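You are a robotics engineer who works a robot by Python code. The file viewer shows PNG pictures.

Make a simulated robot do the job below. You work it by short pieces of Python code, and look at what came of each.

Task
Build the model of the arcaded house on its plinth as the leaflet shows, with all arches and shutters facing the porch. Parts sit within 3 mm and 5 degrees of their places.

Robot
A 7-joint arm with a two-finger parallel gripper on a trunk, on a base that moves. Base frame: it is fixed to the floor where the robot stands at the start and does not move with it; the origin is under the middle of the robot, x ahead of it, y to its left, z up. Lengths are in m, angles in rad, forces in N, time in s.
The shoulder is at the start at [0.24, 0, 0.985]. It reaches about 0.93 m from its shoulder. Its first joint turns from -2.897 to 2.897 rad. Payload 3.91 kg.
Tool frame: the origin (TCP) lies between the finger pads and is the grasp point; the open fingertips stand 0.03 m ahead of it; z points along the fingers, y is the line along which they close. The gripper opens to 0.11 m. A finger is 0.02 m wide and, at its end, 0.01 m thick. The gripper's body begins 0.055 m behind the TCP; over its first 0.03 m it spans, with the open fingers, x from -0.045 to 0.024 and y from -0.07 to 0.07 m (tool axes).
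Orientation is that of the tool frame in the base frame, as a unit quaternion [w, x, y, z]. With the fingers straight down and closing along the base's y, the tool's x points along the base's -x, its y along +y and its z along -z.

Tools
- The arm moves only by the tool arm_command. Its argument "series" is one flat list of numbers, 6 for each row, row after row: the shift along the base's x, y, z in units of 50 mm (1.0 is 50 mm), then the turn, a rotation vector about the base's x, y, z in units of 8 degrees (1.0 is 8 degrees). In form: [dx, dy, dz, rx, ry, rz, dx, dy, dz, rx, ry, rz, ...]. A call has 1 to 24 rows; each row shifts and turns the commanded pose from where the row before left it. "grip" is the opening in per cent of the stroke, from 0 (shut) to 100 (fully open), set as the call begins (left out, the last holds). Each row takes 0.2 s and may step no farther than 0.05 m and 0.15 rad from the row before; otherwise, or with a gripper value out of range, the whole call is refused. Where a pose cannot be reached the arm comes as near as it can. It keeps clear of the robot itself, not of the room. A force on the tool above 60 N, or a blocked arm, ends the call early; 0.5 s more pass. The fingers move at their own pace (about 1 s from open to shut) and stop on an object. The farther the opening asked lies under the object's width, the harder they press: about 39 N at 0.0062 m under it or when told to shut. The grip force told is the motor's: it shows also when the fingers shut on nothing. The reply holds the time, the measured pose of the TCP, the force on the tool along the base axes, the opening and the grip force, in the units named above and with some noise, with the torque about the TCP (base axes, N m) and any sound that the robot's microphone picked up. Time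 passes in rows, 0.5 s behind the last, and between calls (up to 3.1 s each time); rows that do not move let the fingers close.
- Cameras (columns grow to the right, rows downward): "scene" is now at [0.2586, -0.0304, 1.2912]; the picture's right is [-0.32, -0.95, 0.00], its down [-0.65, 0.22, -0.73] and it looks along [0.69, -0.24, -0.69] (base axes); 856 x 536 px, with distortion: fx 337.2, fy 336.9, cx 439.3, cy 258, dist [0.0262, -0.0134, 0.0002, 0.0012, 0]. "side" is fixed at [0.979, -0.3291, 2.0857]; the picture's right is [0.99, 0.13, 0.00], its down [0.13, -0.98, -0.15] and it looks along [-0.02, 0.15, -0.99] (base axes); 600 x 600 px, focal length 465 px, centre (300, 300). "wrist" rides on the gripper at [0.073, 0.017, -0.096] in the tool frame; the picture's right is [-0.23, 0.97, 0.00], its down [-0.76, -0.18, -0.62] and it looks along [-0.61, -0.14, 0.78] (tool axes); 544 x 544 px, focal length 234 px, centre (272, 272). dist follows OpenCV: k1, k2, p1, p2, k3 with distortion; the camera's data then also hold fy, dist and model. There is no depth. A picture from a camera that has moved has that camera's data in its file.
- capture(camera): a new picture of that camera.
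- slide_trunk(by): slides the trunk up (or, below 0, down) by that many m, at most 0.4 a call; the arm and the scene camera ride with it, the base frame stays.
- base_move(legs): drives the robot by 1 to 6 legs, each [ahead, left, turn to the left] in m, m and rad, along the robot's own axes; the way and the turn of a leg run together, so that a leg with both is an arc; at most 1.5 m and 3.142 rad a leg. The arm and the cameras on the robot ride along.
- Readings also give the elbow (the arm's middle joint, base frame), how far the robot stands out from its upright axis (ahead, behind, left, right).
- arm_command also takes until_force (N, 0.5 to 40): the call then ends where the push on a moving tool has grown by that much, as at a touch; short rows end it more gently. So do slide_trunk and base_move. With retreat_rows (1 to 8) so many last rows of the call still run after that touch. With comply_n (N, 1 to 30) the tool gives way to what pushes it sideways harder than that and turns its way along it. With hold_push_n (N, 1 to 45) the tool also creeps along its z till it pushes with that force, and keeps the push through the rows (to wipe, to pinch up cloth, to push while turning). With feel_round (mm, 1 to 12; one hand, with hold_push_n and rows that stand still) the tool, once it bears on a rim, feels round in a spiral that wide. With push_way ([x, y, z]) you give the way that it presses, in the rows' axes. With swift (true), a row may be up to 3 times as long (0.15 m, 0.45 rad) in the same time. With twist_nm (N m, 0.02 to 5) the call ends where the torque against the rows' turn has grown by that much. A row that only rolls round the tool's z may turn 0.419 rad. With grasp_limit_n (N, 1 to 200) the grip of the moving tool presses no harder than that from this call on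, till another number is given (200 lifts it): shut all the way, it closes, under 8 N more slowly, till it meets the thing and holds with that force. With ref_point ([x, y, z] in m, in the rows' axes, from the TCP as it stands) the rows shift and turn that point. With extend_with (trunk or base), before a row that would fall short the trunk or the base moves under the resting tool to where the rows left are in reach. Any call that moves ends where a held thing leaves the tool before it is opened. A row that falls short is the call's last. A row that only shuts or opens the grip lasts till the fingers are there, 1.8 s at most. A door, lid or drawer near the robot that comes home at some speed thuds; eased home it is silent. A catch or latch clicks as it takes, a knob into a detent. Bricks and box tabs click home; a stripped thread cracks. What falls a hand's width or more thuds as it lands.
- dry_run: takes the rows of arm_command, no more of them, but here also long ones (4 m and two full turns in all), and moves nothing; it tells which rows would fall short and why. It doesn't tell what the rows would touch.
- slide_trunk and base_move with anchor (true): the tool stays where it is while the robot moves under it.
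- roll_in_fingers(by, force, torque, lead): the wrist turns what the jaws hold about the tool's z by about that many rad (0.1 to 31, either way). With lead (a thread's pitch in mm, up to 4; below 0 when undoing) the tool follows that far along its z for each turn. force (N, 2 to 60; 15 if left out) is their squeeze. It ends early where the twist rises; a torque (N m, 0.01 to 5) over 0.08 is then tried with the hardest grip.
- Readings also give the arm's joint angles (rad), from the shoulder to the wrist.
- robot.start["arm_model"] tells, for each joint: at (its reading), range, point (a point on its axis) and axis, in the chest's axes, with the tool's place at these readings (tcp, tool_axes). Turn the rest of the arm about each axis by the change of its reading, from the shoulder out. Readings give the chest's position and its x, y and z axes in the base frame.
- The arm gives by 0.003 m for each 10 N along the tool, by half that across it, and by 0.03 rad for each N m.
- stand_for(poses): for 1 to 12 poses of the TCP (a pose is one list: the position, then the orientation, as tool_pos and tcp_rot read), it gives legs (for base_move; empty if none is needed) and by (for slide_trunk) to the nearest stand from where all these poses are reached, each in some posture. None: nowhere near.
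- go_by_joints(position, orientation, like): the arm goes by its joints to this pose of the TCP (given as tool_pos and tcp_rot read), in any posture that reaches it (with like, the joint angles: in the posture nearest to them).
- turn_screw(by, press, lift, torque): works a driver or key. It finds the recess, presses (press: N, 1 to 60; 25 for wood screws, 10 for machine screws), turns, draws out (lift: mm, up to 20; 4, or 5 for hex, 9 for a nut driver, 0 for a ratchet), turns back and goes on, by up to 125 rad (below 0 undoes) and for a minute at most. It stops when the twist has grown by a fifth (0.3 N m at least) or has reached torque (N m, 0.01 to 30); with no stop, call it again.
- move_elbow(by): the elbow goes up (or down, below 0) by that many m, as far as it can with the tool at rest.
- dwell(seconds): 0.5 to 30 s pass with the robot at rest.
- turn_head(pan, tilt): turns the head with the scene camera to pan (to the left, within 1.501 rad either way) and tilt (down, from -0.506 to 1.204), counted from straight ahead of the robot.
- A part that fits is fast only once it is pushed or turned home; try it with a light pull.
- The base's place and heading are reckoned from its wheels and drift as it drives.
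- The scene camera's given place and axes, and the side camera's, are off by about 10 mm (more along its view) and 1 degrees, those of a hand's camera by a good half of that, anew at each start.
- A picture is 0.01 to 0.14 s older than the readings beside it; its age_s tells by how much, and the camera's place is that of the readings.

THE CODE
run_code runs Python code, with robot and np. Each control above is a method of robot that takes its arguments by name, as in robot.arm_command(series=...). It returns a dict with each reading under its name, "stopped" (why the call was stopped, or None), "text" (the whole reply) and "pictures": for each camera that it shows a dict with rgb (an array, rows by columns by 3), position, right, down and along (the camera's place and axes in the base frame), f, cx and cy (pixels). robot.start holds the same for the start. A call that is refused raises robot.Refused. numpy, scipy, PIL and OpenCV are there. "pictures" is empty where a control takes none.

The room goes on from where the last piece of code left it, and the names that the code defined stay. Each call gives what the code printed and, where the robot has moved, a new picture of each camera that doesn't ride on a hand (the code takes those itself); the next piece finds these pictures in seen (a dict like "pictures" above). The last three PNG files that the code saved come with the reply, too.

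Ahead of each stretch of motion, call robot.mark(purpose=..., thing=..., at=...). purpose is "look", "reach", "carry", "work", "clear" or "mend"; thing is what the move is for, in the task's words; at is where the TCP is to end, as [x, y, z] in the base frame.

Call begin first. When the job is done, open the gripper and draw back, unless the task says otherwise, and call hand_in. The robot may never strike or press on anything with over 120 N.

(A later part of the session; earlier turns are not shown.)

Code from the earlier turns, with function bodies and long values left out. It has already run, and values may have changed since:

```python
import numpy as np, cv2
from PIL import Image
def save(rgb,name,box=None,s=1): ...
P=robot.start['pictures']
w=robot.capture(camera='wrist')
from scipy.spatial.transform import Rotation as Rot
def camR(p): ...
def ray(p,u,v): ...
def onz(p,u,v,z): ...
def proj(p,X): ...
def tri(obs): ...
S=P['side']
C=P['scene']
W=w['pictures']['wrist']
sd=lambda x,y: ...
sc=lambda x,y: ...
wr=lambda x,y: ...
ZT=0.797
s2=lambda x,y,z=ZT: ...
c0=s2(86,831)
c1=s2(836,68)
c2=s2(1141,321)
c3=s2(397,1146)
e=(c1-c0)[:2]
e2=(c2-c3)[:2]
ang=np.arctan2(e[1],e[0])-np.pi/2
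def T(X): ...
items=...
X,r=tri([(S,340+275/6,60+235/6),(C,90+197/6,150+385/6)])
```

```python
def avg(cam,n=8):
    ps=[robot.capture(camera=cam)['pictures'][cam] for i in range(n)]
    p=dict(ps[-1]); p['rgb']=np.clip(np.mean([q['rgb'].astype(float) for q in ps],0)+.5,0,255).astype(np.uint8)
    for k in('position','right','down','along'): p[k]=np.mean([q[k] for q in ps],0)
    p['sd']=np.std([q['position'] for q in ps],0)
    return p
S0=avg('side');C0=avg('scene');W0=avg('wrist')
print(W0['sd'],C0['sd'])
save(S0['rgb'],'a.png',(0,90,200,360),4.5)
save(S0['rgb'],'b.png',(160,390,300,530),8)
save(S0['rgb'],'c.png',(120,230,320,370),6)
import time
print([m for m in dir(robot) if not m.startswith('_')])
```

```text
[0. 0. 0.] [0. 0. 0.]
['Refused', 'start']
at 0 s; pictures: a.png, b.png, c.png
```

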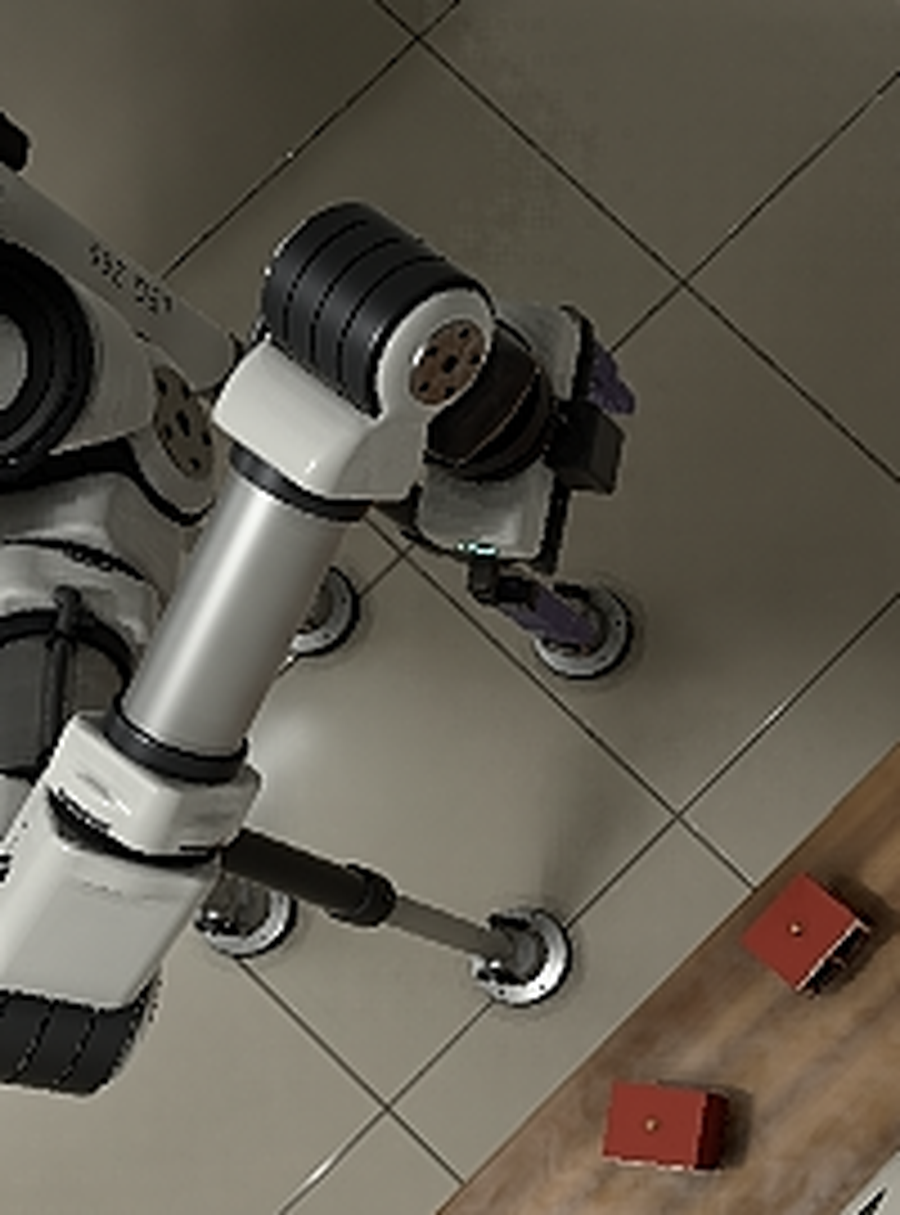

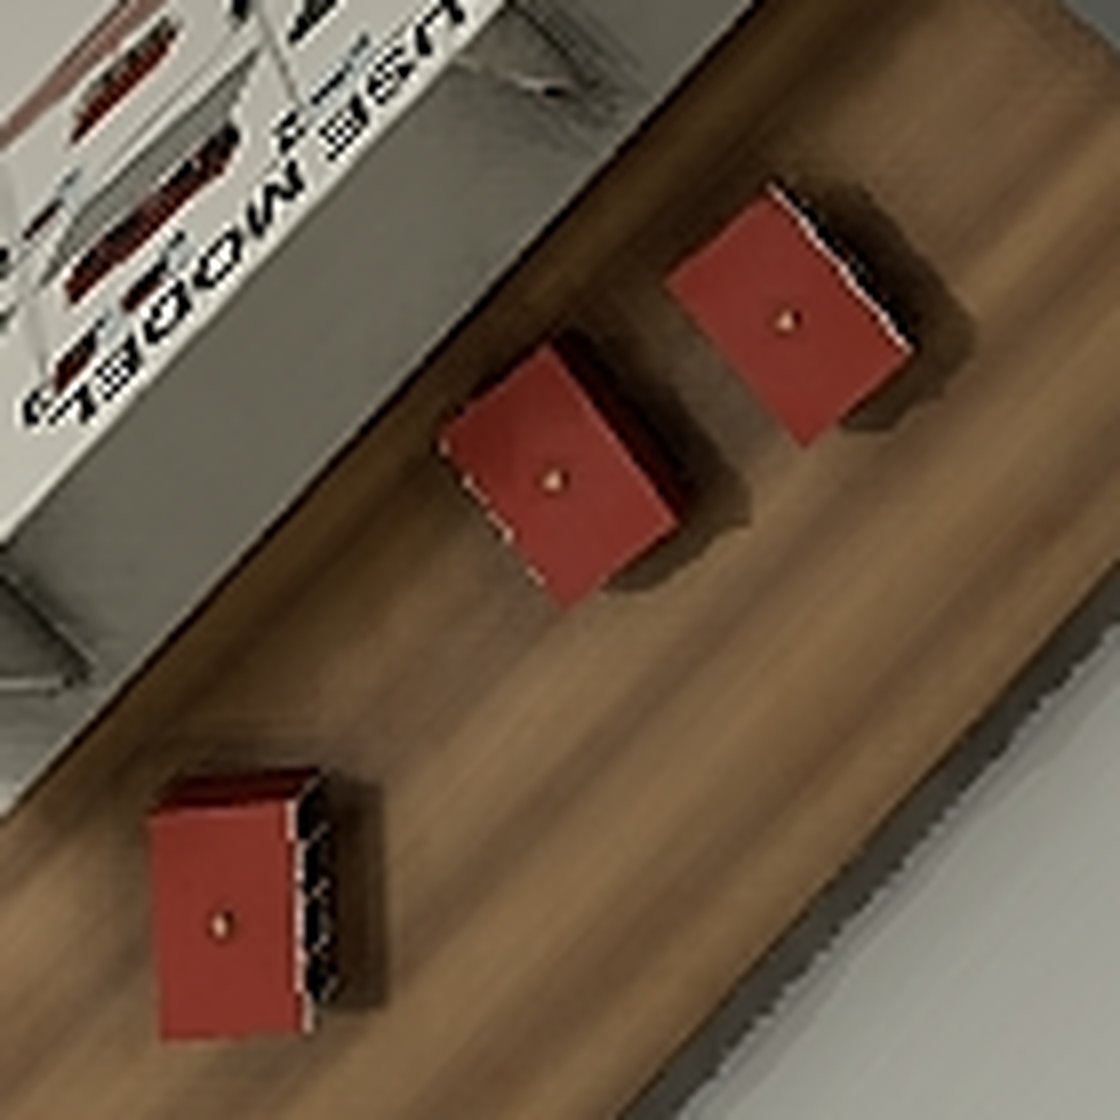

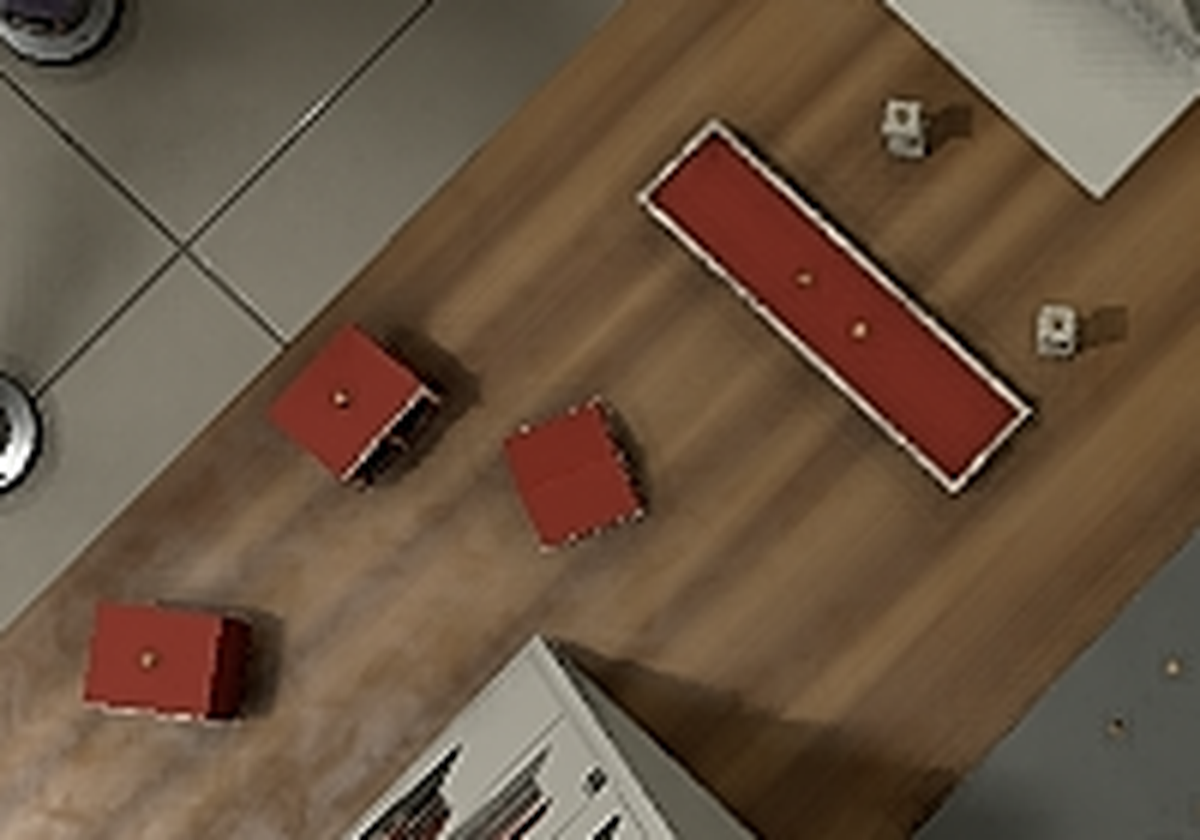

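```python
from scipy.optimize import least_squares
AM=robot.start['arm_model']
q0=np.array(AM['at']);PT=np.array(AM['point']);AX=np.array(AM['axis']);AX/=np.linalg.norm(AX,axis=1)[:,None]
RNG=np.array(AM['range']);TCP0=np.array(AM['tcp']);R0=Rot.from_matrix(np.array(AM['tool_axes']).T).as_matrix()
def rodr(a,t):
    K=np.array([[0,-a[2],a[1]],[a[2],0,-a[0]],[-a[1],a[0],0]]);return np.eye(3)+np.sin(t)*K+(1-np.cos(t))*K@K
def fk(q):
    R=np.eye(3);t=np.zeros(3);pts=[];axs=[]
    for i in range(7):
        pts.append(R@PT[i]+t);axs.append(R@AX[i])
        Ri=rodr(AX[i],q[i]-q0[i]); t=R@(PT[i]-Ri@PT[i])+t; R=R@Ri
    return R@TCP0+t,R@R0,np.array(pts),np.array(axs)
print(fk(np.zeros(7)))
def Rz(a): return rodr([0,0,1],a)
def toolR(yaw,tilt=0,roll=0):
    # tool x points along direction yaw (camera side), z down; tilt>0: fingers lean away from the camera side
    R=Rz(yaw)@np.diag([1,-1,-1.]); return R@rodr([0,1,0],-tilt)@rodr([1,0,0],roll)
print(toolR(np.pi,0.3))
def ik(p,R,qi,swivel=None,it=60):
    q=np.array(qi,float)
    for k in range(it):
        t,Rr,pts,axs=fk(q)
        e=np.r_[p-t,Rot.from_matrix(R@Rr.T).as_rotvec()]
        J=np.vstack([np.cross(axs,t-pts).T,axs.T])
        if swivel is not None:
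            j,v=swivel; e=np.r_[e,v-q[j]]; r=np.zeros(7);r[j]=1;J=np.vstack([J,r])
        if np.linalg.norm(e)<1e-5: return q,True
        dq=J.T@np.linalg.solve(J@J.T+1e-5*np.eye(len(e)),e)
        m=np.abs(dq).max(); q=q+dq*min(1,.3/m)
    return q,False
# leaflets in the table frame: quads
def quadpts(a,b,c,d,n=25):
    s,t=np.meshgrid(np.linspace(0,1,n),np.linspace(0,1,n));s=s.ravel()[:,None];t=t.ravel()[:,None]
    a,b,c,d=map(np.array,(a,b,c,d));return (a*(1-s)+b*s)*(1-t)+(d*(1-s)+c*s)*t
L1=quadpts((.18,.04,.797),(.18,.46,.797),(.335,.46,1.05),(.335,.04,1.05),35)
L2=quadpts((.038,.79,.797),(.038,1.212,.797),(.195,1.212,1.05),(.195,.79,1.05),35)
OBS=np.vstack([L1,L2])
def segd(X,a,b):
    d=b-a;t=np.clip((X-a)@d/(d@d),0,1);return np.linalg.norm(X-a-t[:,None]*d,axis=1).min()
def clear(q,chest,hd,obs=None):
    obs=OBS if obs is None else obs
    t,R,pts,axs=fk(q);Rc=Rz(hd);f=lambda x:Rc@x+chest
    sh,el,wr_=f(pts[1]),f(pts[3]),f(pts[5]);t=f(t);R=Rc@R
    c={'up':segd(obs,sh,el)-.06,'el':segd(obs,el,el+.3*(wr_-el))-.07,'fore':segd(obs,el,wr_)-.045,'wrist':segd(obs,wr_,wr_+.25*(el-wr_))-.06,
       'neck':segd(obs,wr_,t-.1*R[:,2])-.05,'body':segd(obs,t+R@[-.01,-.055,-.085],t+R@[-.01,.055,-.085])-.04,'cam':segd(obs,t+R@[.07,.017,-.1],t+R@[.07,.017,-.13])-.03}
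    k=min(c,key=c.get);return c[k],k,el
def scan(p,R,base,hd,zc,show=True):
    chest=np.array([base[0]+.143*np.cos(hd),base[1]+.143*np.sin(hd),zc]);Rc=Rz(hd)
    out=[];qi=q0.copy()
    for q3 in np.r_[np.arange(-.9,-2.56,-.2),-2.55,np.arange(-.7,0,.2)]:
        if abs(q3+.7)<1e-6: qi=q0.copy()
        q,ok=ik(Rc.T@(np.array(p)-chest),Rc.T@R,qi,(2,q3))
        if not ok: continue
        qi=q.copy(); q[6]=(q[6]+np.pi)%(2*np.pi)-np.pi
        if np.all(q[:6]>=RNG[:6,0]) and np.all(q[:6]<=RNG[:6,1]):
            c,k,el=clear(q,chest,hd);out.append((c,k,q,el))
    return out
tg={'E':(.448,.124,.86),'D':(.43,.29,.86),'C':(.453,.377,.86),'pR':(.46,.565,.87),'pL':(.46,.69,.87),'pLtop':(.46,.69,.99),'A':(.051,.479,.86),'B':(.071,.338,.86),'F':(.515,.945,.86),'slab':(.389,.9,.83),'col1':(.145,.746,.84),'lan':(.11,1.3,.83)}
for base in[(-.36,.40),(-.30,.5),(-.36,.72)]:
  for zc in (1.16,):
    print('base',base,zc)
    for k,p in tg.items():
        o=scan(p,toolR(np.pi/2),base,0,zc)
        if o:
            b=max(o,key=lambda x:x[0]);print(' ',k,'n',len(o),'best %.3f'%b[0],b[1],b[2].round(2),b[3].round(2),' all',[(round(x[2][2],1),round(x[0],2)) for x in o][::2])
        else: print(' ',k,'none')
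```

```text
[-0.0001,  1.    , -0.    ],
       [-0.0002, -0.    , -1.    ]]), array([[ 0.1   ,  0.    ,  0.1   ],
       [ 0.1   ,  0.    ,  0.    ],
       [ 0.1   , -0.    , -0.108 ],
       [ 0.1353,  0.    , -0.36  ],
       [ 0.1   , -0.    , -0.4752],
       [ 0.1001,  0.    , -0.7199],
       [ 0.1001,  0.    , -0.7899]]), array([[ 0.    ,  0.    , -1.    ],
       [ 0.    , -1.    ,  0.    ],
       [ 0.0001,  0.    , -1.    ],
       [-0.0001, -1.    ,  0.    ],
       [ 0.0001, -0.    , -1.    ],
       [ 0.    , -1.    , -0.    ],
       [ 0.0002, -0.    , -1.    ]]))
[[-0.9553  0.      0.2955]
 [ 0.      1.     -0.    ]
 [-0.2955  0.     -0.9553]]
base (-0.36, 0.4) 1.16
  E n 12 best 0.013 wrist [ 0.78  1.92 -2.55  1.19 -0.71  0.94 -1.65] [0.15 0.17 1.26]  all [(np.float64(-0.9), np.float64(-0.04)), (np.float64(-1.3), np.float64(-0.04)), (np.float64(-1.7), np.float64(-0.02)), (np.float64(-2.1), np.float64(-0.0)), (np.float64(-2.5), np.float64(0.01)), (np.float64(-0.7), np.float64(-0.04))]
  D n 9 best 0.015 wrist [ 0.6   2.07 -2.55  1.54 -0.78  0.77 -1.25] [0.17 0.23 1.31]  all [(np.float64(-1.1), np.float64(-0.04)), (np.float64(-1.5), np.float64(-0.04)), (np.float64(-1.9), np.float64(-0.01)), (np.float64(-2.3), np.float64(0.01)), (np.float64(-2.5), np.float64(0.02))]
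  C n 10 best 0.030 wrist [ 0.43  2.04 -2.55  1.48 -0.77  0.8  -1.12] [0.19 0.28 1.3 ]  all [(np.float64(-0.9), np.float64(-0.04)), (np.float64(-1.3), np.float64(-0.04)), (np.float64(-1.7), np.float64(-0.01)), (np.float64(-2.1), np.float64(0.01)), (np.float64(-2.5), np.float64(0.03))]
  pR n 10 best 0.059 wrist [ 0.08  2.01 -2.55  1.35 -0.72  0.87 -0.86] [0.22 0.39 1.29]  all [(np.float64(-0.9), np.float64(-0.04)), (np.float64(-1.3), np.float64(-0.04)), (np.float64(-1.7), np.float64(0.0)), (np.float64(-2.1), np.float64(0.04)), (np.float64(-2.5), np.float64(0.06))]
  pL n 12 best 0.103 el [-0.17  1.9  -2.55  1.1  -0.68  0.99 -0.77] [0.22 0.48 1.25]  all [(np.float64(-0.9), np.float64(-0.01)), (np.float64(-1.3), np.float64(-0.02)), (np.float64(-1.7), np.float64(0.0)), (np.float64(-2.1), np.float64(0.05)), (np.float64(-2.5), np.float64(0.1)), (np.float64(-0.7), np.float64(-0.0))]
  pLtop n 10 best 0.181 el [-0.16  2.11 -2.55  1.12 -0.56  1.14 -0.82] [0.2  0.47 1.32]  all [(np.float64(-0.9), np.float64(0.01)), (np.float64(-1.3), np.float64(0.04)), (np.float64(-1.7), np.float64(0.09)), (np.float64(-2.1), np.float64(0.14)), (np.float64(-2.5), np.float64(0.18))]
  A none
  B none
  F none
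  slab n 13 best 0.016 el [-0.63  1.45 -1.9   0.31 -1.29  1.35 -0.64] [0.15 0.64 1.1 ]  all [(np.float64(-0.9), np.float64(0.01)), (np.float64(-1.3), np.float64(0.01)), (np.float64(-1.7), np.float64(0.02)), (np.float64(-2.1), np.float64(0.02)), (np.float64(-2.5), np.float64(0.01)), (np.float64(-0.7), np.float64(0.01)), (np.float64(-0.3), np.float64(0.0))]
  col1 n 6 best -0.016 cam [-0.38  2.16 -2.5   2.   -1.13  0.58  0.26] [0.17 0.53 1.34]  all [(np.float64(-1.5), np.float64(-0.02)), (np.float64(-1.9), np.float64(-0.02)), (np.float64(-2.3), np.float64(-0.02))]
  lan none
base (-0.3, 0.5) 1.16
  E n 12 best 0.015 wrist [ 0.96  1.92 -2.55  1.18 -0.71  0.94 -1.84] [0.16 0.23 1.26]  all [(np.float64(-0.9), np.float64(-0.04)), (np.float64(-1.3), np.float64(-0.04)), (np.float64(-1.7), np.float64(-0.02)), (np.float64(-2.1), np.float64(-0.0)), (np.float64(-2.5), np.float64(0.01)), (np.float64(-0.7), np.float64(-0.04))]
  D n 9 best 0.018 wrist [ 0.84  2.11 -2.55  1.66 -0.81  0.72 -1.4 ] [0.17 0.27 1.32]  all [(np.float64(-1.1), np.float64(-0.04)), (np.float64(-1.5), np.float64(-0.05)), (np.float64(-1.9), np.float64(-0.01)), (np.float64(-2.3), np.float64(0.01)), (np.float64(-2.5), np.float64(0.02))]
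  C n 9 best 0.036 wrist [ 0.67  2.12 -2.55  1.68 -0.82  0.71 -1.22] [0.21 0.31 1.32]  all [(np.float64(-1.1), np.float64(-0.04)), (np.float64(-1.5), np.float64(-0.04)), (np.float64(-1.9), np.float64(0.0)), (np.float64(-2.3), np.float64(0.03)), (np.float64(-2.5), np.float64(0.04))]
  pR n 8 best 0.074 wrist [ 0.31  2.15 -2.55  1.7  -0.8   0.71 -0.87] [0.25 0.42 1.33]  all [(np.float64(-1.3), np.float64(-0.04)), (np.float64(-1.7), np.float64(-0.0)), (np.float64(-2.1), np.float64(0.05)), (np.float64(-2.5), np.float64(0.07))]
  pL n 9 best 0.147 el [ 0.06  2.1  -2.55  1.58 -0.77  0.77 -0.7 ] [0.27 0.5  1.32]  all [(np.float64(-1.1), np.float64(-0.05)), (np.float64(-1.5), np.float64(-0.05)), (np.float64(-1.9), np.float64(0.04)), (np.float64(-2.3), np.float64(0.11)), (np.float64(-2.5), np.float64(0.15))]
  pLtop n 5 best 0.180 el [ 0.32  2.13 -2.1   1.6  -0.95  1.11 -0.59] [0.25 0.43 1.34]  all [(np.float64(-1.3), np.float64(0.0)), (np.float64(-1.7), np.float64(0.1)), (np.float64(-2.1), np.float64(0.18))]
  A none
  B none
  F none
  slab n 12 best 0.112 wrist [-0.16  1.7  -2.1   1.32 -1.29  1.1  -0.19] [0.29 0.59 1.19]  all [(np.float64(-0.9), np.float64(0.07)), (np.float64(-1.3), np.float64(0.04)), (np.float64(-1.7), np.float64(0.04)), (np.float64(-2.1), np.float64(0.11)), (np.float64(-2.5), np.float64(0.11)), (np.float64(-0.7), np.float64(0.07))]
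  col1 n 4 best -0.016 cam [ 0.31  1.46 -1.9   2.36 -1.89  1.42  0.52] [0.29 0.42 1.11]  all [(np.float64(-1.7), np.float64(-0.02)), (np.float64(-2.1), np.float64(-0.02))]
  lan none
base (-0.36, 0.72) 1.16
  E none
  D n 12 best -0.010 wrist [ 0.86  1.72 -2.55  0.68 -0.65  1.16 -2.03] [0.13 0.46 1.18]  all [(np.float64(-0.9), np.float64(-0.04)), (np.float64(-1.3), np.float64(-0.04)), (np.float64(-1.7), np.float64(-0.03)), (np.float64(-2.1), np.float64(-0.02)), (np.float64(-2.5), np.float64(-0.01)), (np.float64(-0.7), np.float64(-0.04))]
  C n 12 best 0.008 wrist [ 0.8   1.83 -2.55  0.95 -0.68  1.04 -1.82] [0.14 0.48 1.22]  all [(np.float64(-0.9), np.float64(-0.04)), (np.float64(-1.3), np.float64(-0.03)), (np.float64(-1.7), np.float64(-0.02)), (np.float64(-2.1), np.float64(-0.0)), (np.float64(-2.5), np.float64(0.01)), (np.float64(-0.7), np.float64(-0.04))]
  pR n 10 best 0.076 wrist [ 0.63  2.01 -2.55  1.36 -0.72  0.87 -1.4 ] [0.17 0.54 1.29]  all [(np.float64(-0.9), np.float64(0.03)), (np.float64(-1.3), np.float64(0.02)), (np.float64(-1.7), np.float64(0.03)), (np.float64(-2.1), np.float64(0.05)), (np.float64(-2.5), np.float64(0.07))]
  pL n 10 best 0.170 wrist [ 0.44  2.05 -2.55  1.46 -0.74  0.82 -1.15] [0.19 0.6  1.3 ]  all [(np.float64(-0.9), np.float64(0.09)), (np.float64(-1.3), np.float64(0.06)), (np.float64(-1.7), np.float64(0.07)), (np.float64(-2.1), np.float64(0.12)), (np.float64(-2.5), np.float64(0.17))]
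  pLtop n 6 best 0.192 body [ 0.68  2.08 -2.1   1.48 -0.96  1.16 -1.03] [0.15 0.54 1.32]  all [(np.float64(-1.1), np.float64(0.08)), (np.float64(-1.5), np.float64(0.11)), (np.float64(-1.9), np.float64(0.18))]
  A n 2 best 0.101 body [ 2.17  1.56 -1.9   2.46 -1.84  1.37 -1.26] [-0.29  0.4   1.15]  all [(np.float64(-1.9), np.float64(0.1))]
  B n 5 best 0.083 body [ 2.17  1.03 -1.5   2.04 -2.04  1.86 -1.79] [-0.26  0.44  0.98]  all [(np.float64(-1.5), np.float64(0.08)), (np.float64(-1.9), np.float64(0.08)), (np.float64(-2.3), np.float64(0.08))]
  F n 12 best 0.097 el [-0.09  1.81 -2.55  0.91 -0.67  1.06 -0.95] [0.24 0.77 1.22]  all [(np.float64(-0.9), np.float64(-0.01)), (np.float64(-1.3), np.float64(0.01)), (np.float64(-1.7), np.float64(0.04)), (np.float64(-2.1), np.float64(0.07)), (np.float64(-2.5), np.float64(0.09)), (np.float64(-0.7), np.float64(-0.03))]
  slab n 9 best 0.099 wrist [ 0.12  2.01 -2.5   1.6  -0.94  0.74 -0.59] [0.22 0.7  1.29]  all [(np.float64(-1.1), np.float64(0.03)), (np.float64(-1.5), np.float64(0.05)), (np.float64(-1.9), np.float64(0.07)), (np.float64(-2.3), np.float64(0.1)), (np.float64(-2.5), np.float64(0.1))]
  col1 none
  lan n 12 best 0.033 wrist [-0.87  1.88 -2.55  1.19 -0.75  0.89  0.03] [0.09 1.   1.24]  all [(np.float64(-0.9), np.float64(-0.02)), (np.float64(-1.3), np.float64(-0.03)), (np.float64(-1.7), np.float64(-0.01)), (np.float64(-2.1), np.float64(0.02)), (np.float64(-2.5), np.float64(0.03)), (np.float64(-0.7), np.float64(-0.01))]
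at 0 s; pictures: none, as the robot has not moved
```

```python
ANG=np.radians(-35.4); ORG=c0[:2].copy()
def B(x):  # table -> base frame
    x=np.array(x,float); return np.r_[ORG+(Rz(ANG)@np.r_[x[:2],0])[:2],x[2:]]
def T(X):
    X=np.array(X,float); return np.r_[(Rz(-ANG)@np.r_[X[:2]-ORG,0])[:2],X[2:]]
ST=dict(robot.start)
def upd(r):
    global ST
    for k,v in r.items():
        if k not in('pictures',): ST[k]=v
    return r
def pose():
    q=ST['tcp_rot'];return np.array(ST['tool_pos']),Rot.from_quat([q[1],q[2],q[3],q[0]]).as_matrix()
def legto(n,u,hd):
    x,y,h=ST['robot x, y, heading']; g=B([n,u]); th=ANG+hd-h
    d=(Rz(-h-th/2)@np.r_[g-[x,y],0])[:2]/np.sinc(th/2/np.pi)
    return [float(d[0]),float(d[1]),float(th)]
def rep(r=None):
    p,R=pose(); x,y,h=ST['robot x, y, heading']; Rt=Rz(-ANG)@R
    print('t',ST['time'],'stop',ST['stopped'],'TCP_T',T(p),'x',Rt[:,0].round(3),'z',Rt[:,2].round(3),'F',ST['force'],'Tq',ST['wrist_torque'],'w',ST['gripper_width'],ST['finger_force'])
    print('   q',ST['joint angles'],'elbowT',T(ST['elbow']),'baseT',T([x,y]),round(np.degrees(h-ANG),1),'chest z',ST['chest position'][2])
leg=legto(-.37,.38,0);print(leg)
robot.mark(purpose='look',thing='the leaflet of the house model',at=B([.185,.352,1.089]).tolist())
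r=upd(robot.base_move(legs=[leg]));print(r['text']);rep()
W1=avg('wrist');C1=avg('scene');S1=avg('side')
save(W1['rgb'][::-1,::-1],'a.png',None,2.4)
save(C1['rgb'],'b.png',None,2)
```

```text
[0.22414355249667603, 0.05802945511333739, -0.6188465552059926]
time: 2.4
tool_pos: [0.6607, -0.357, 1.0895]
tcp_rot: [0.0, 0.305, 0.952, 0.0]
force: [0.1, -0.4, 0.0]
wrist_torque: [-0.04, 0.02, -0.01]
gripper_width: 0.1098
finger_force: 0.1
joint angles: [1.232, 1.944, -0.874, 2.021, -0.883, 1.96, -2.073]
elbow: [0.3576, -0.4714, 1.1372]
trunk travel left (down, up): [-0.5, 0.182]
robot x, y, heading: [0.2242, -0.0122, -0.622]
stands out: [0.604, 0.34, 0.34, 0.367]
chest position: [0.3395, -0.093, 0.9861]
chest axes: [[0.8142, -0.5806, -0.0003], [0.5806, 0.8142, 0.0], [0.0002, -0.0001, 1.0]]
head pan, tilt: [-0.33, 0.756]
t 2.4 stop None TCP_T [0.1868 0.3496 1.0895] x [-1.     0.002  0.   ] z [ 0.  0. -1.] F [0.1, -0.4, 0.0] Tq [-0.04, 0.02, -0.01] w 0.1098 0.1
   q [1.232, 1.944, -0.874, 2.021, -0.883, 1.96, -2.073] elbowT [0.0061 0.0808 1.1372] baseT [-0.3687  0.3778] -0.2 chest z 0.9861
at 2 s; pictures: scene, side, a.png, b.png
```

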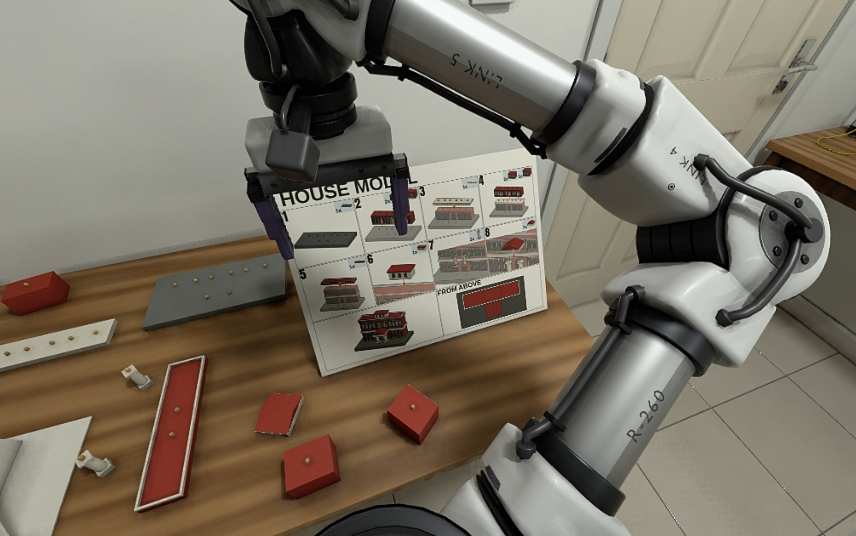

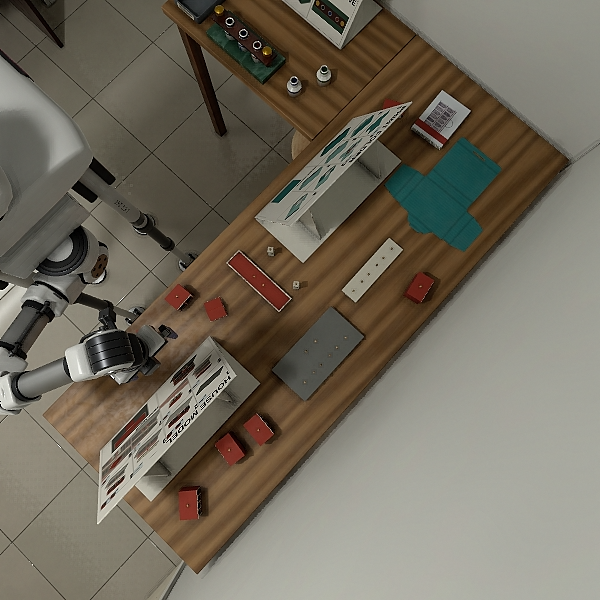

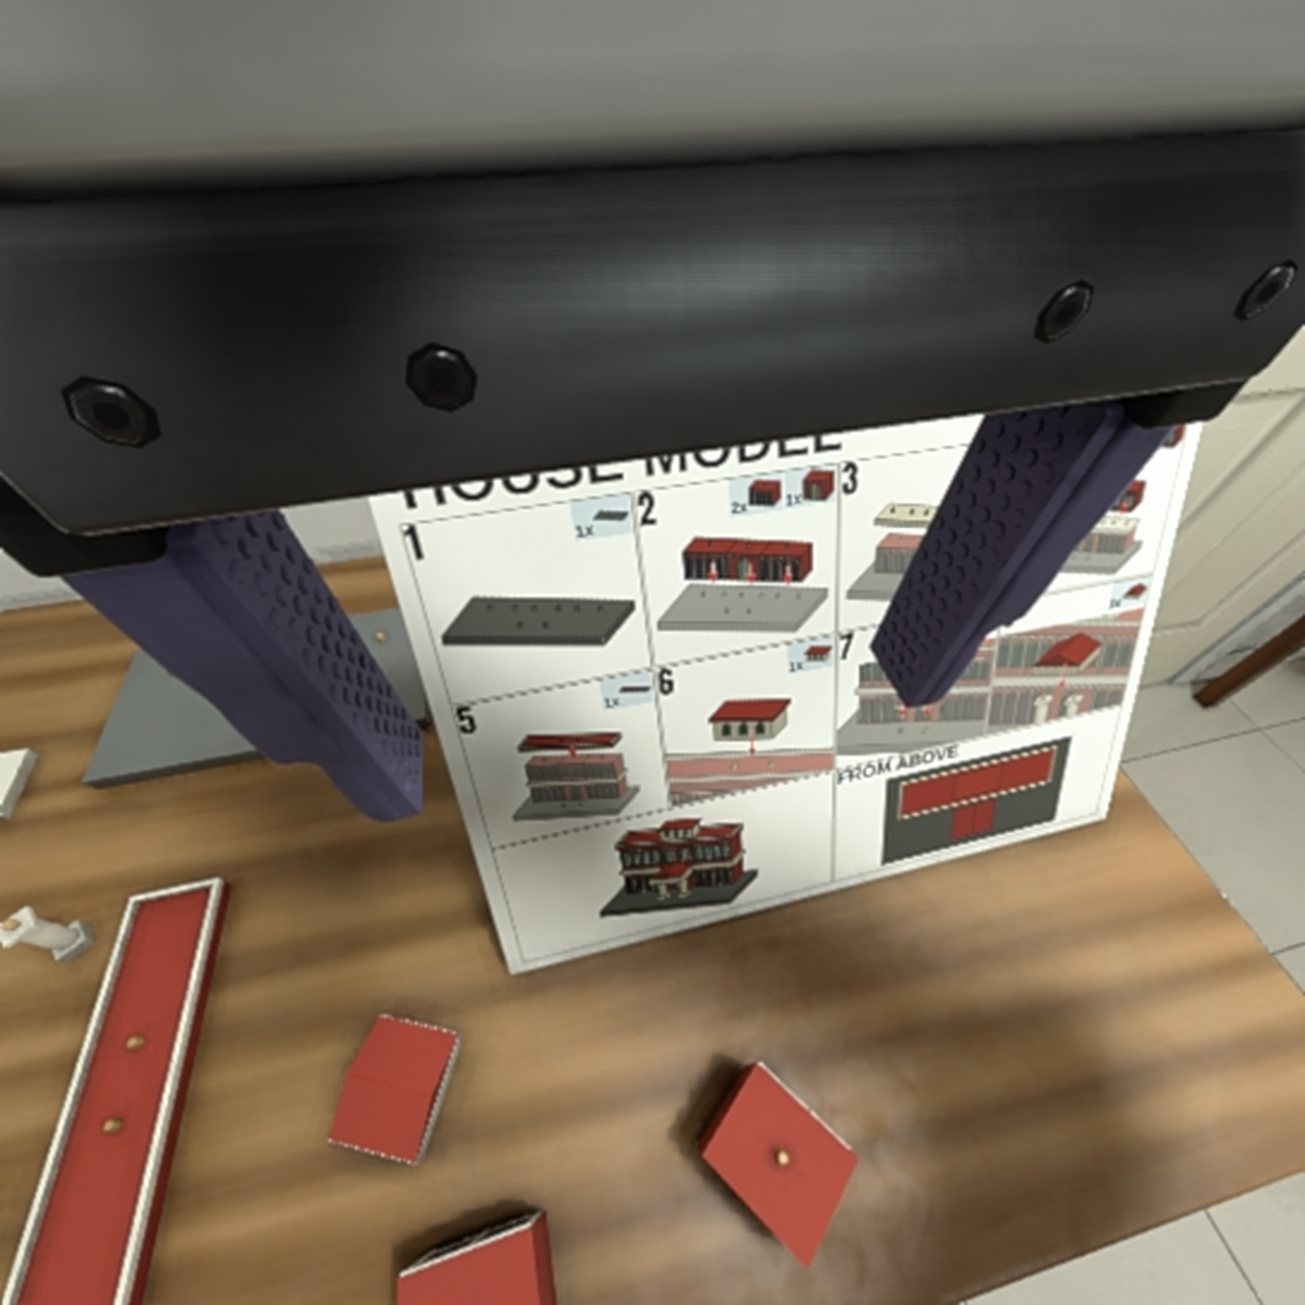

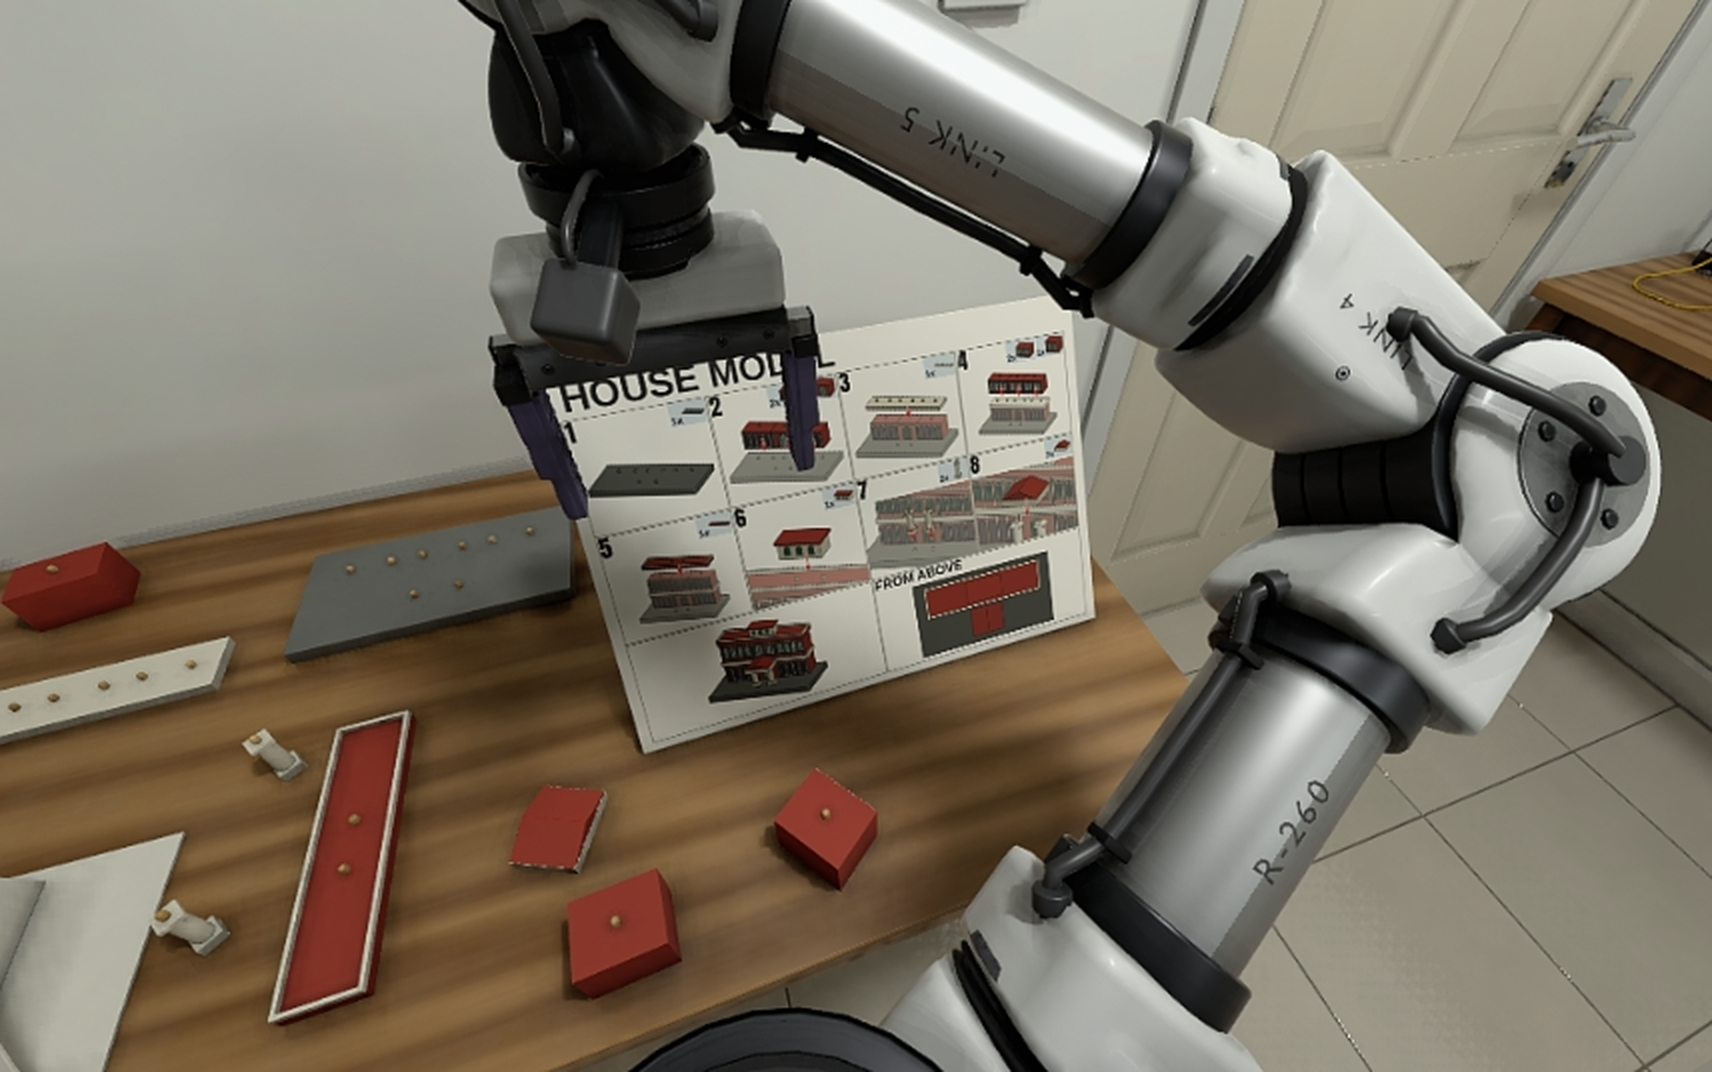

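```python
W1=avg('wrist',16);C1=avg('scene',16)
wf=W1['rgb'][::-1,::-1]
save(np.ascontiguousarray(wf),'a.png',(230,180,370,350),8)
save(C1['rgb'],'b.png',(410,155,555,335),8)
save(np.ascontiguousarray(wf),'c.png',(230,290,470,400),6)
```

```text
at 2 s; pictures: a.png, b.png, c.png
```

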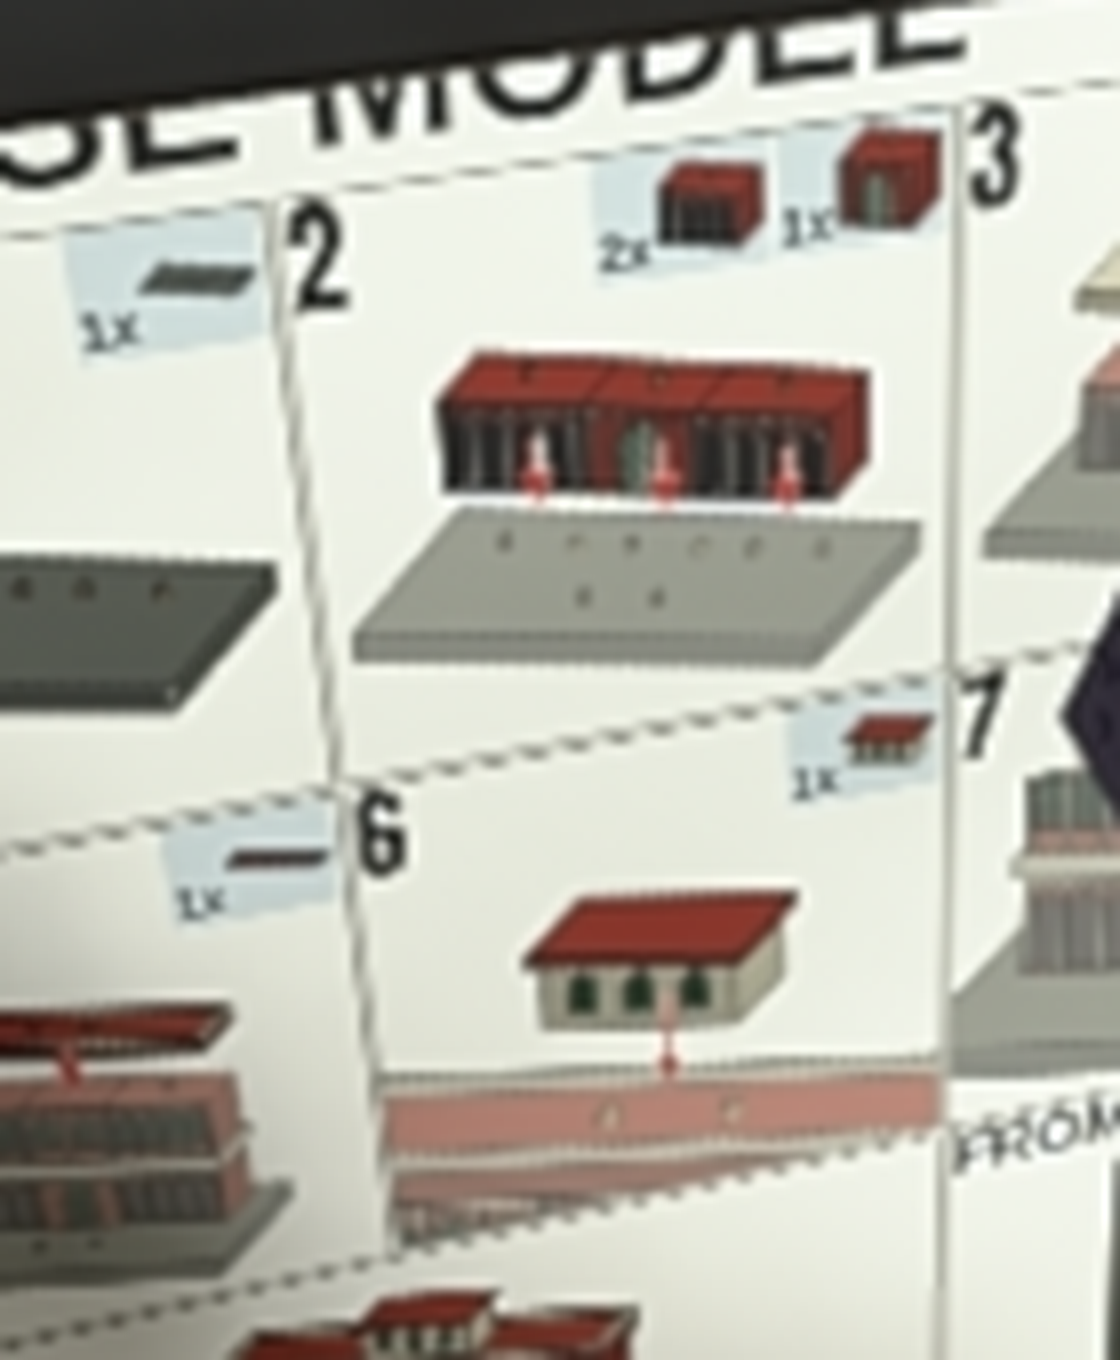

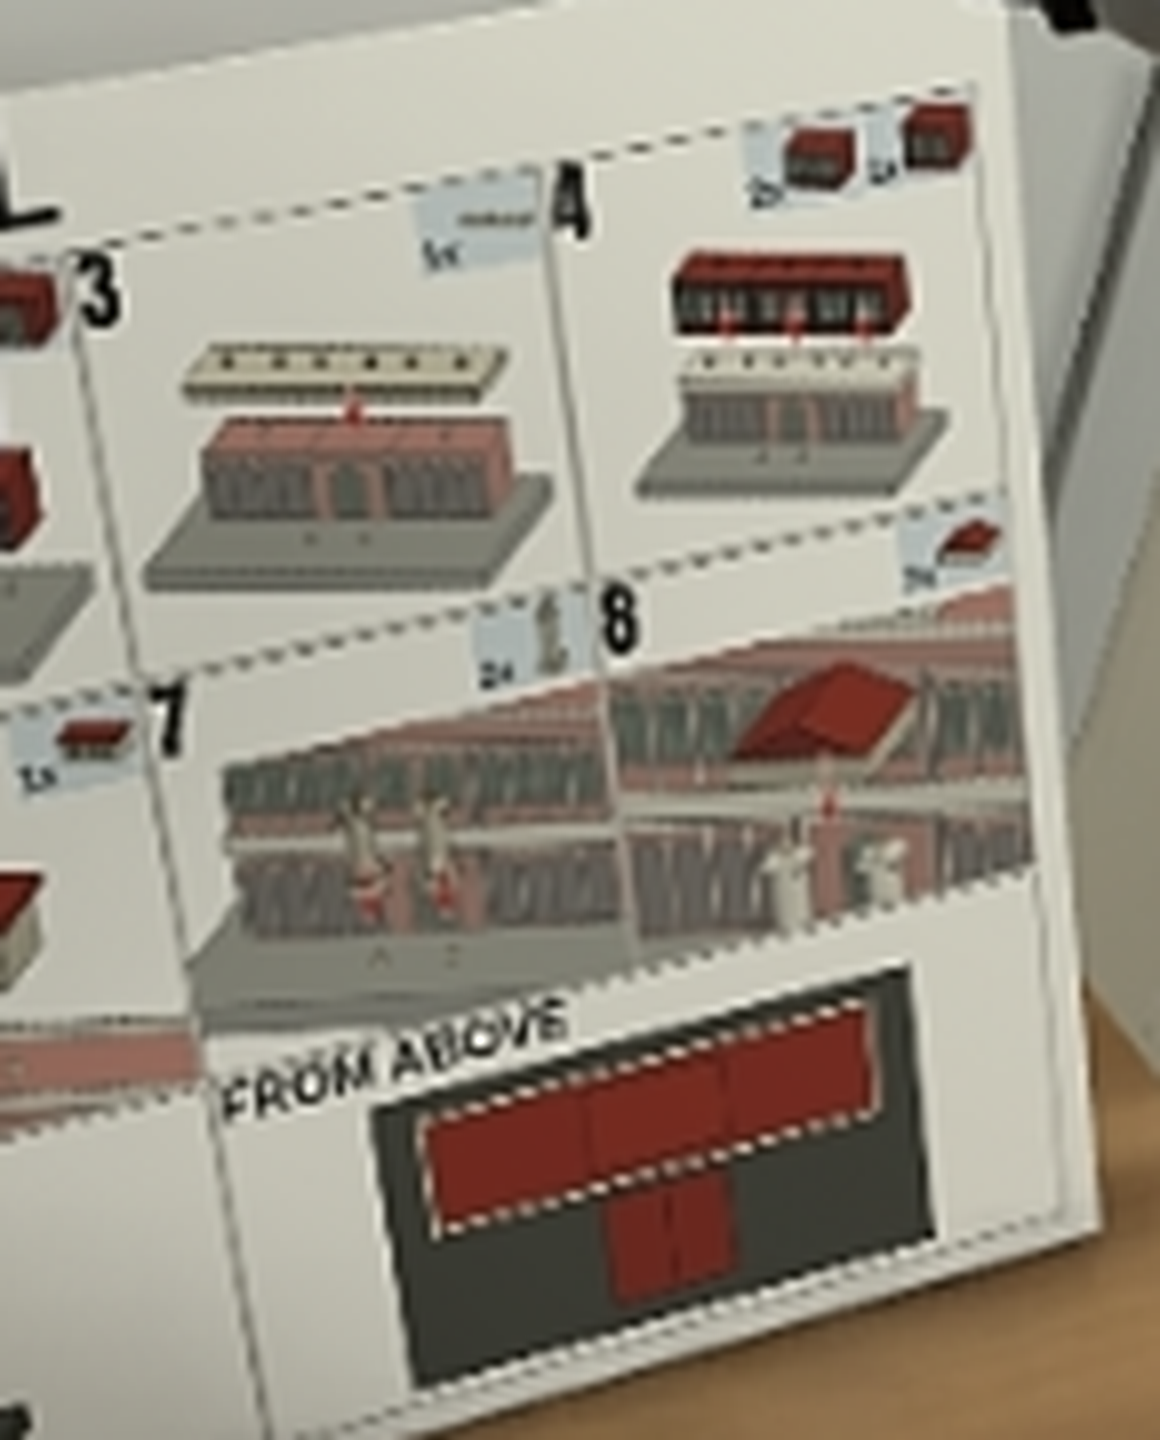

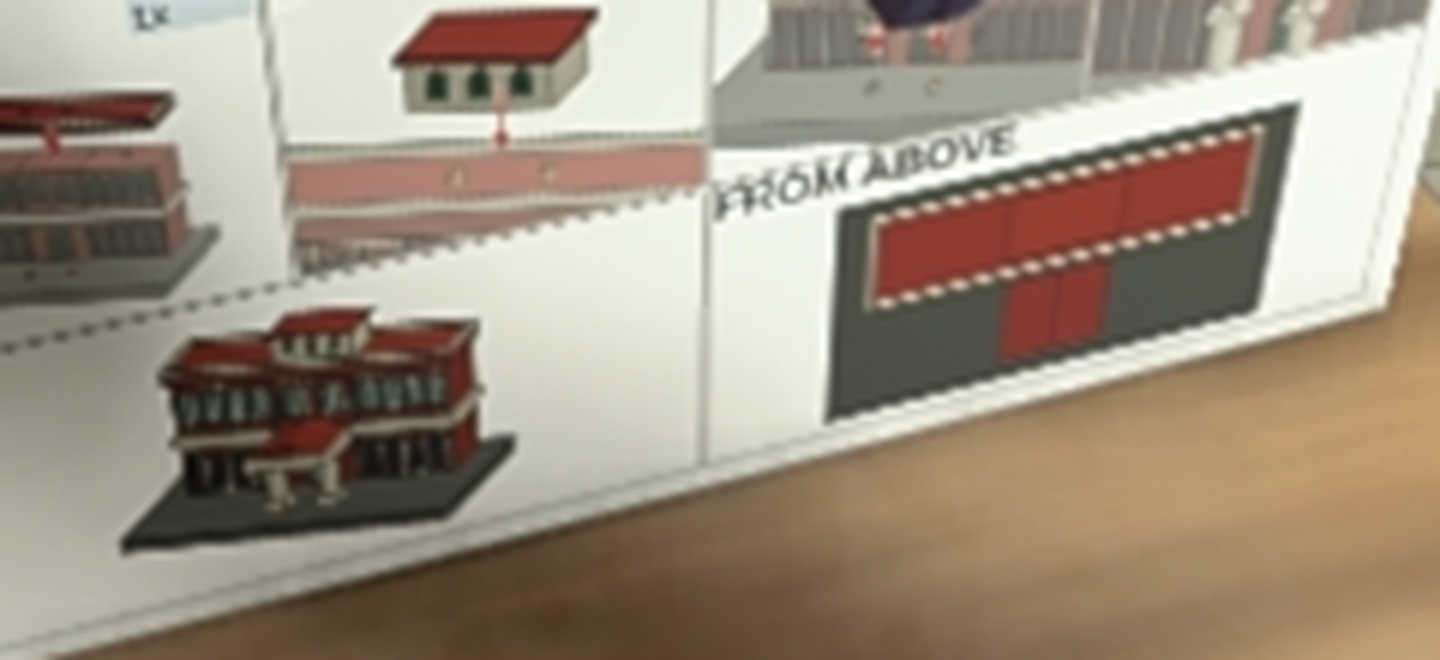

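```python
def chestT():
    x,y,h=ST['robot x, y, heading']; ca=np.array(ST['chest axes']); 
    return T(ST['chest position']),h-ANG
def solve(p,R,q3,qi=None,dz=0,ch=None):
    c,hd=chestT() if ch is None else ch; c=c+[0,0,dz]
    q,ok=ik(Rz(-hd)@(np.array(p)-c),Rz(-hd)@R,np.array(ST['joint angles']) if qi is None else qi,(2,q3),200)
    inl=bool(np.all(q>=RNG[:,0]) and np.all(q<=RNG[:,1]))
    return q,ok and inl,clear(q,c,hd)
print(chestT())
qs=np.array([0.3,2.0,-2.3,1.4,-0.7,0.9,-0.9])
for q3 in(-2.0,-2.2,-2.4,-2.55):
    print(q3,solve((.44,.50,1.02),toolR(np.pi/2,np.radians(12)),q3,qs,.175))
qg=solve((.44,.50,1.02),toolR(np.pi/2,np.radians(12)),-2.1,qs,.175)[0]
c,hd=chestT();c=c+[0,0,.175]
for s in np.linspace(0,1,9):
    q=np.array(ST['joint angles'])*(1-s)+qg*s;t,R,_,_=fk(q);print(round(s,2),Rz(hd)@t+c,R[:,2].round(2),clear(q,c,hd))
save(S1['rgb'],'a.png',(0,50,260,430),3.5)
save(S0['rgb'],'b.png',(395,260,445,315),14)
```

```text
(array([-0.2279,  0.3787,  0.9861]), np.float64(-0.004153444794007366))
-2.0 (array([ 0.3479,  2.035 , -2.    ,  1.4097, -1.1538,  1.4331, -0.672 ]), True, (np.float64(0.04856057760660324), 'body', array([0.1914, 0.2952, 1.3091])))
-2.2 (array([ 0.2686,  2.1524, -2.2   ,  1.4096, -0.9803,  1.3139, -0.7389]), True, (np.float64(0.04856060951349694), 'body', array([0.1804, 0.3216, 1.3415])))
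-2.4 (array([ 0.1696,  2.2423, -2.4   ,  1.4096, -0.8149,  1.2197, -0.8176]), False, (np.float64(0.048560258717871625), 'body', array([0.1697, 0.3502, 1.3647])))
-2.55 (array([ 0.0858,  2.2929, -2.55  ,  1.4096, -0.695 ,  1.1637, -0.8816]), False, (np.float64(0.04856060907437298), 'body', array([0.1621, 0.3719, 1.3771])))
0.0 [0.1868 0.3487 1.2658] [ 0. -0. -1.] (np.float64(0.2908626109106221), 'body', array([0.005 , 0.0784, 1.3135]))
0.12 [0.2266 0.3781 1.2397] [-0.06  0.03 -1.  ] (np.float64(0.24714278819112337), 'body', array([0.0408, 0.0982, 1.3156]))
0.25 [0.2629 0.407  1.2088] [-0.11  0.04 -0.99] (np.float64(0.2040816010072052), 'body', array([0.0734, 0.1217, 1.3174]))
0.38 [0.2959 0.4337 1.1743] [-0.15  0.03 -0.99] (np.float64(0.16468455929319162), 'body', array([0.1022, 0.1482, 1.3189]))
0.5 [0.3262 0.4567 1.1378] [-0.16  0.01 -0.99] (np.float64(0.1303751971117106), 'body', array([0.1272, 0.1773, 1.3203]))
0.62 [0.3545 0.4748 1.1016] [-0.15 -0.03 -0.99] (np.float64(0.09945123113229232), 'body', array([0.1481, 0.2084, 1.3216]))
0.75 [0.3821 0.4878 1.0681] [-0.12 -0.08 -0.99] (np.float64(0.07097494982342537), 'body', array([0.1648, 0.2409, 1.3231]))
0.88 [0.4102 0.4958 1.04  ] [-0.07 -0.14 -0.99] (np.float64(0.05032505464651805), 'body', array([0.1774, 0.2742, 1.3247]))
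1.0 [0.44 0.5  1.02] [ 0.   -0.21 -0.98] (np.float64(0.048557011514716995), 'body', array([0.1859, 0.308 , 1.3266]))
at 2 s; pictures: a.png, b.png
```

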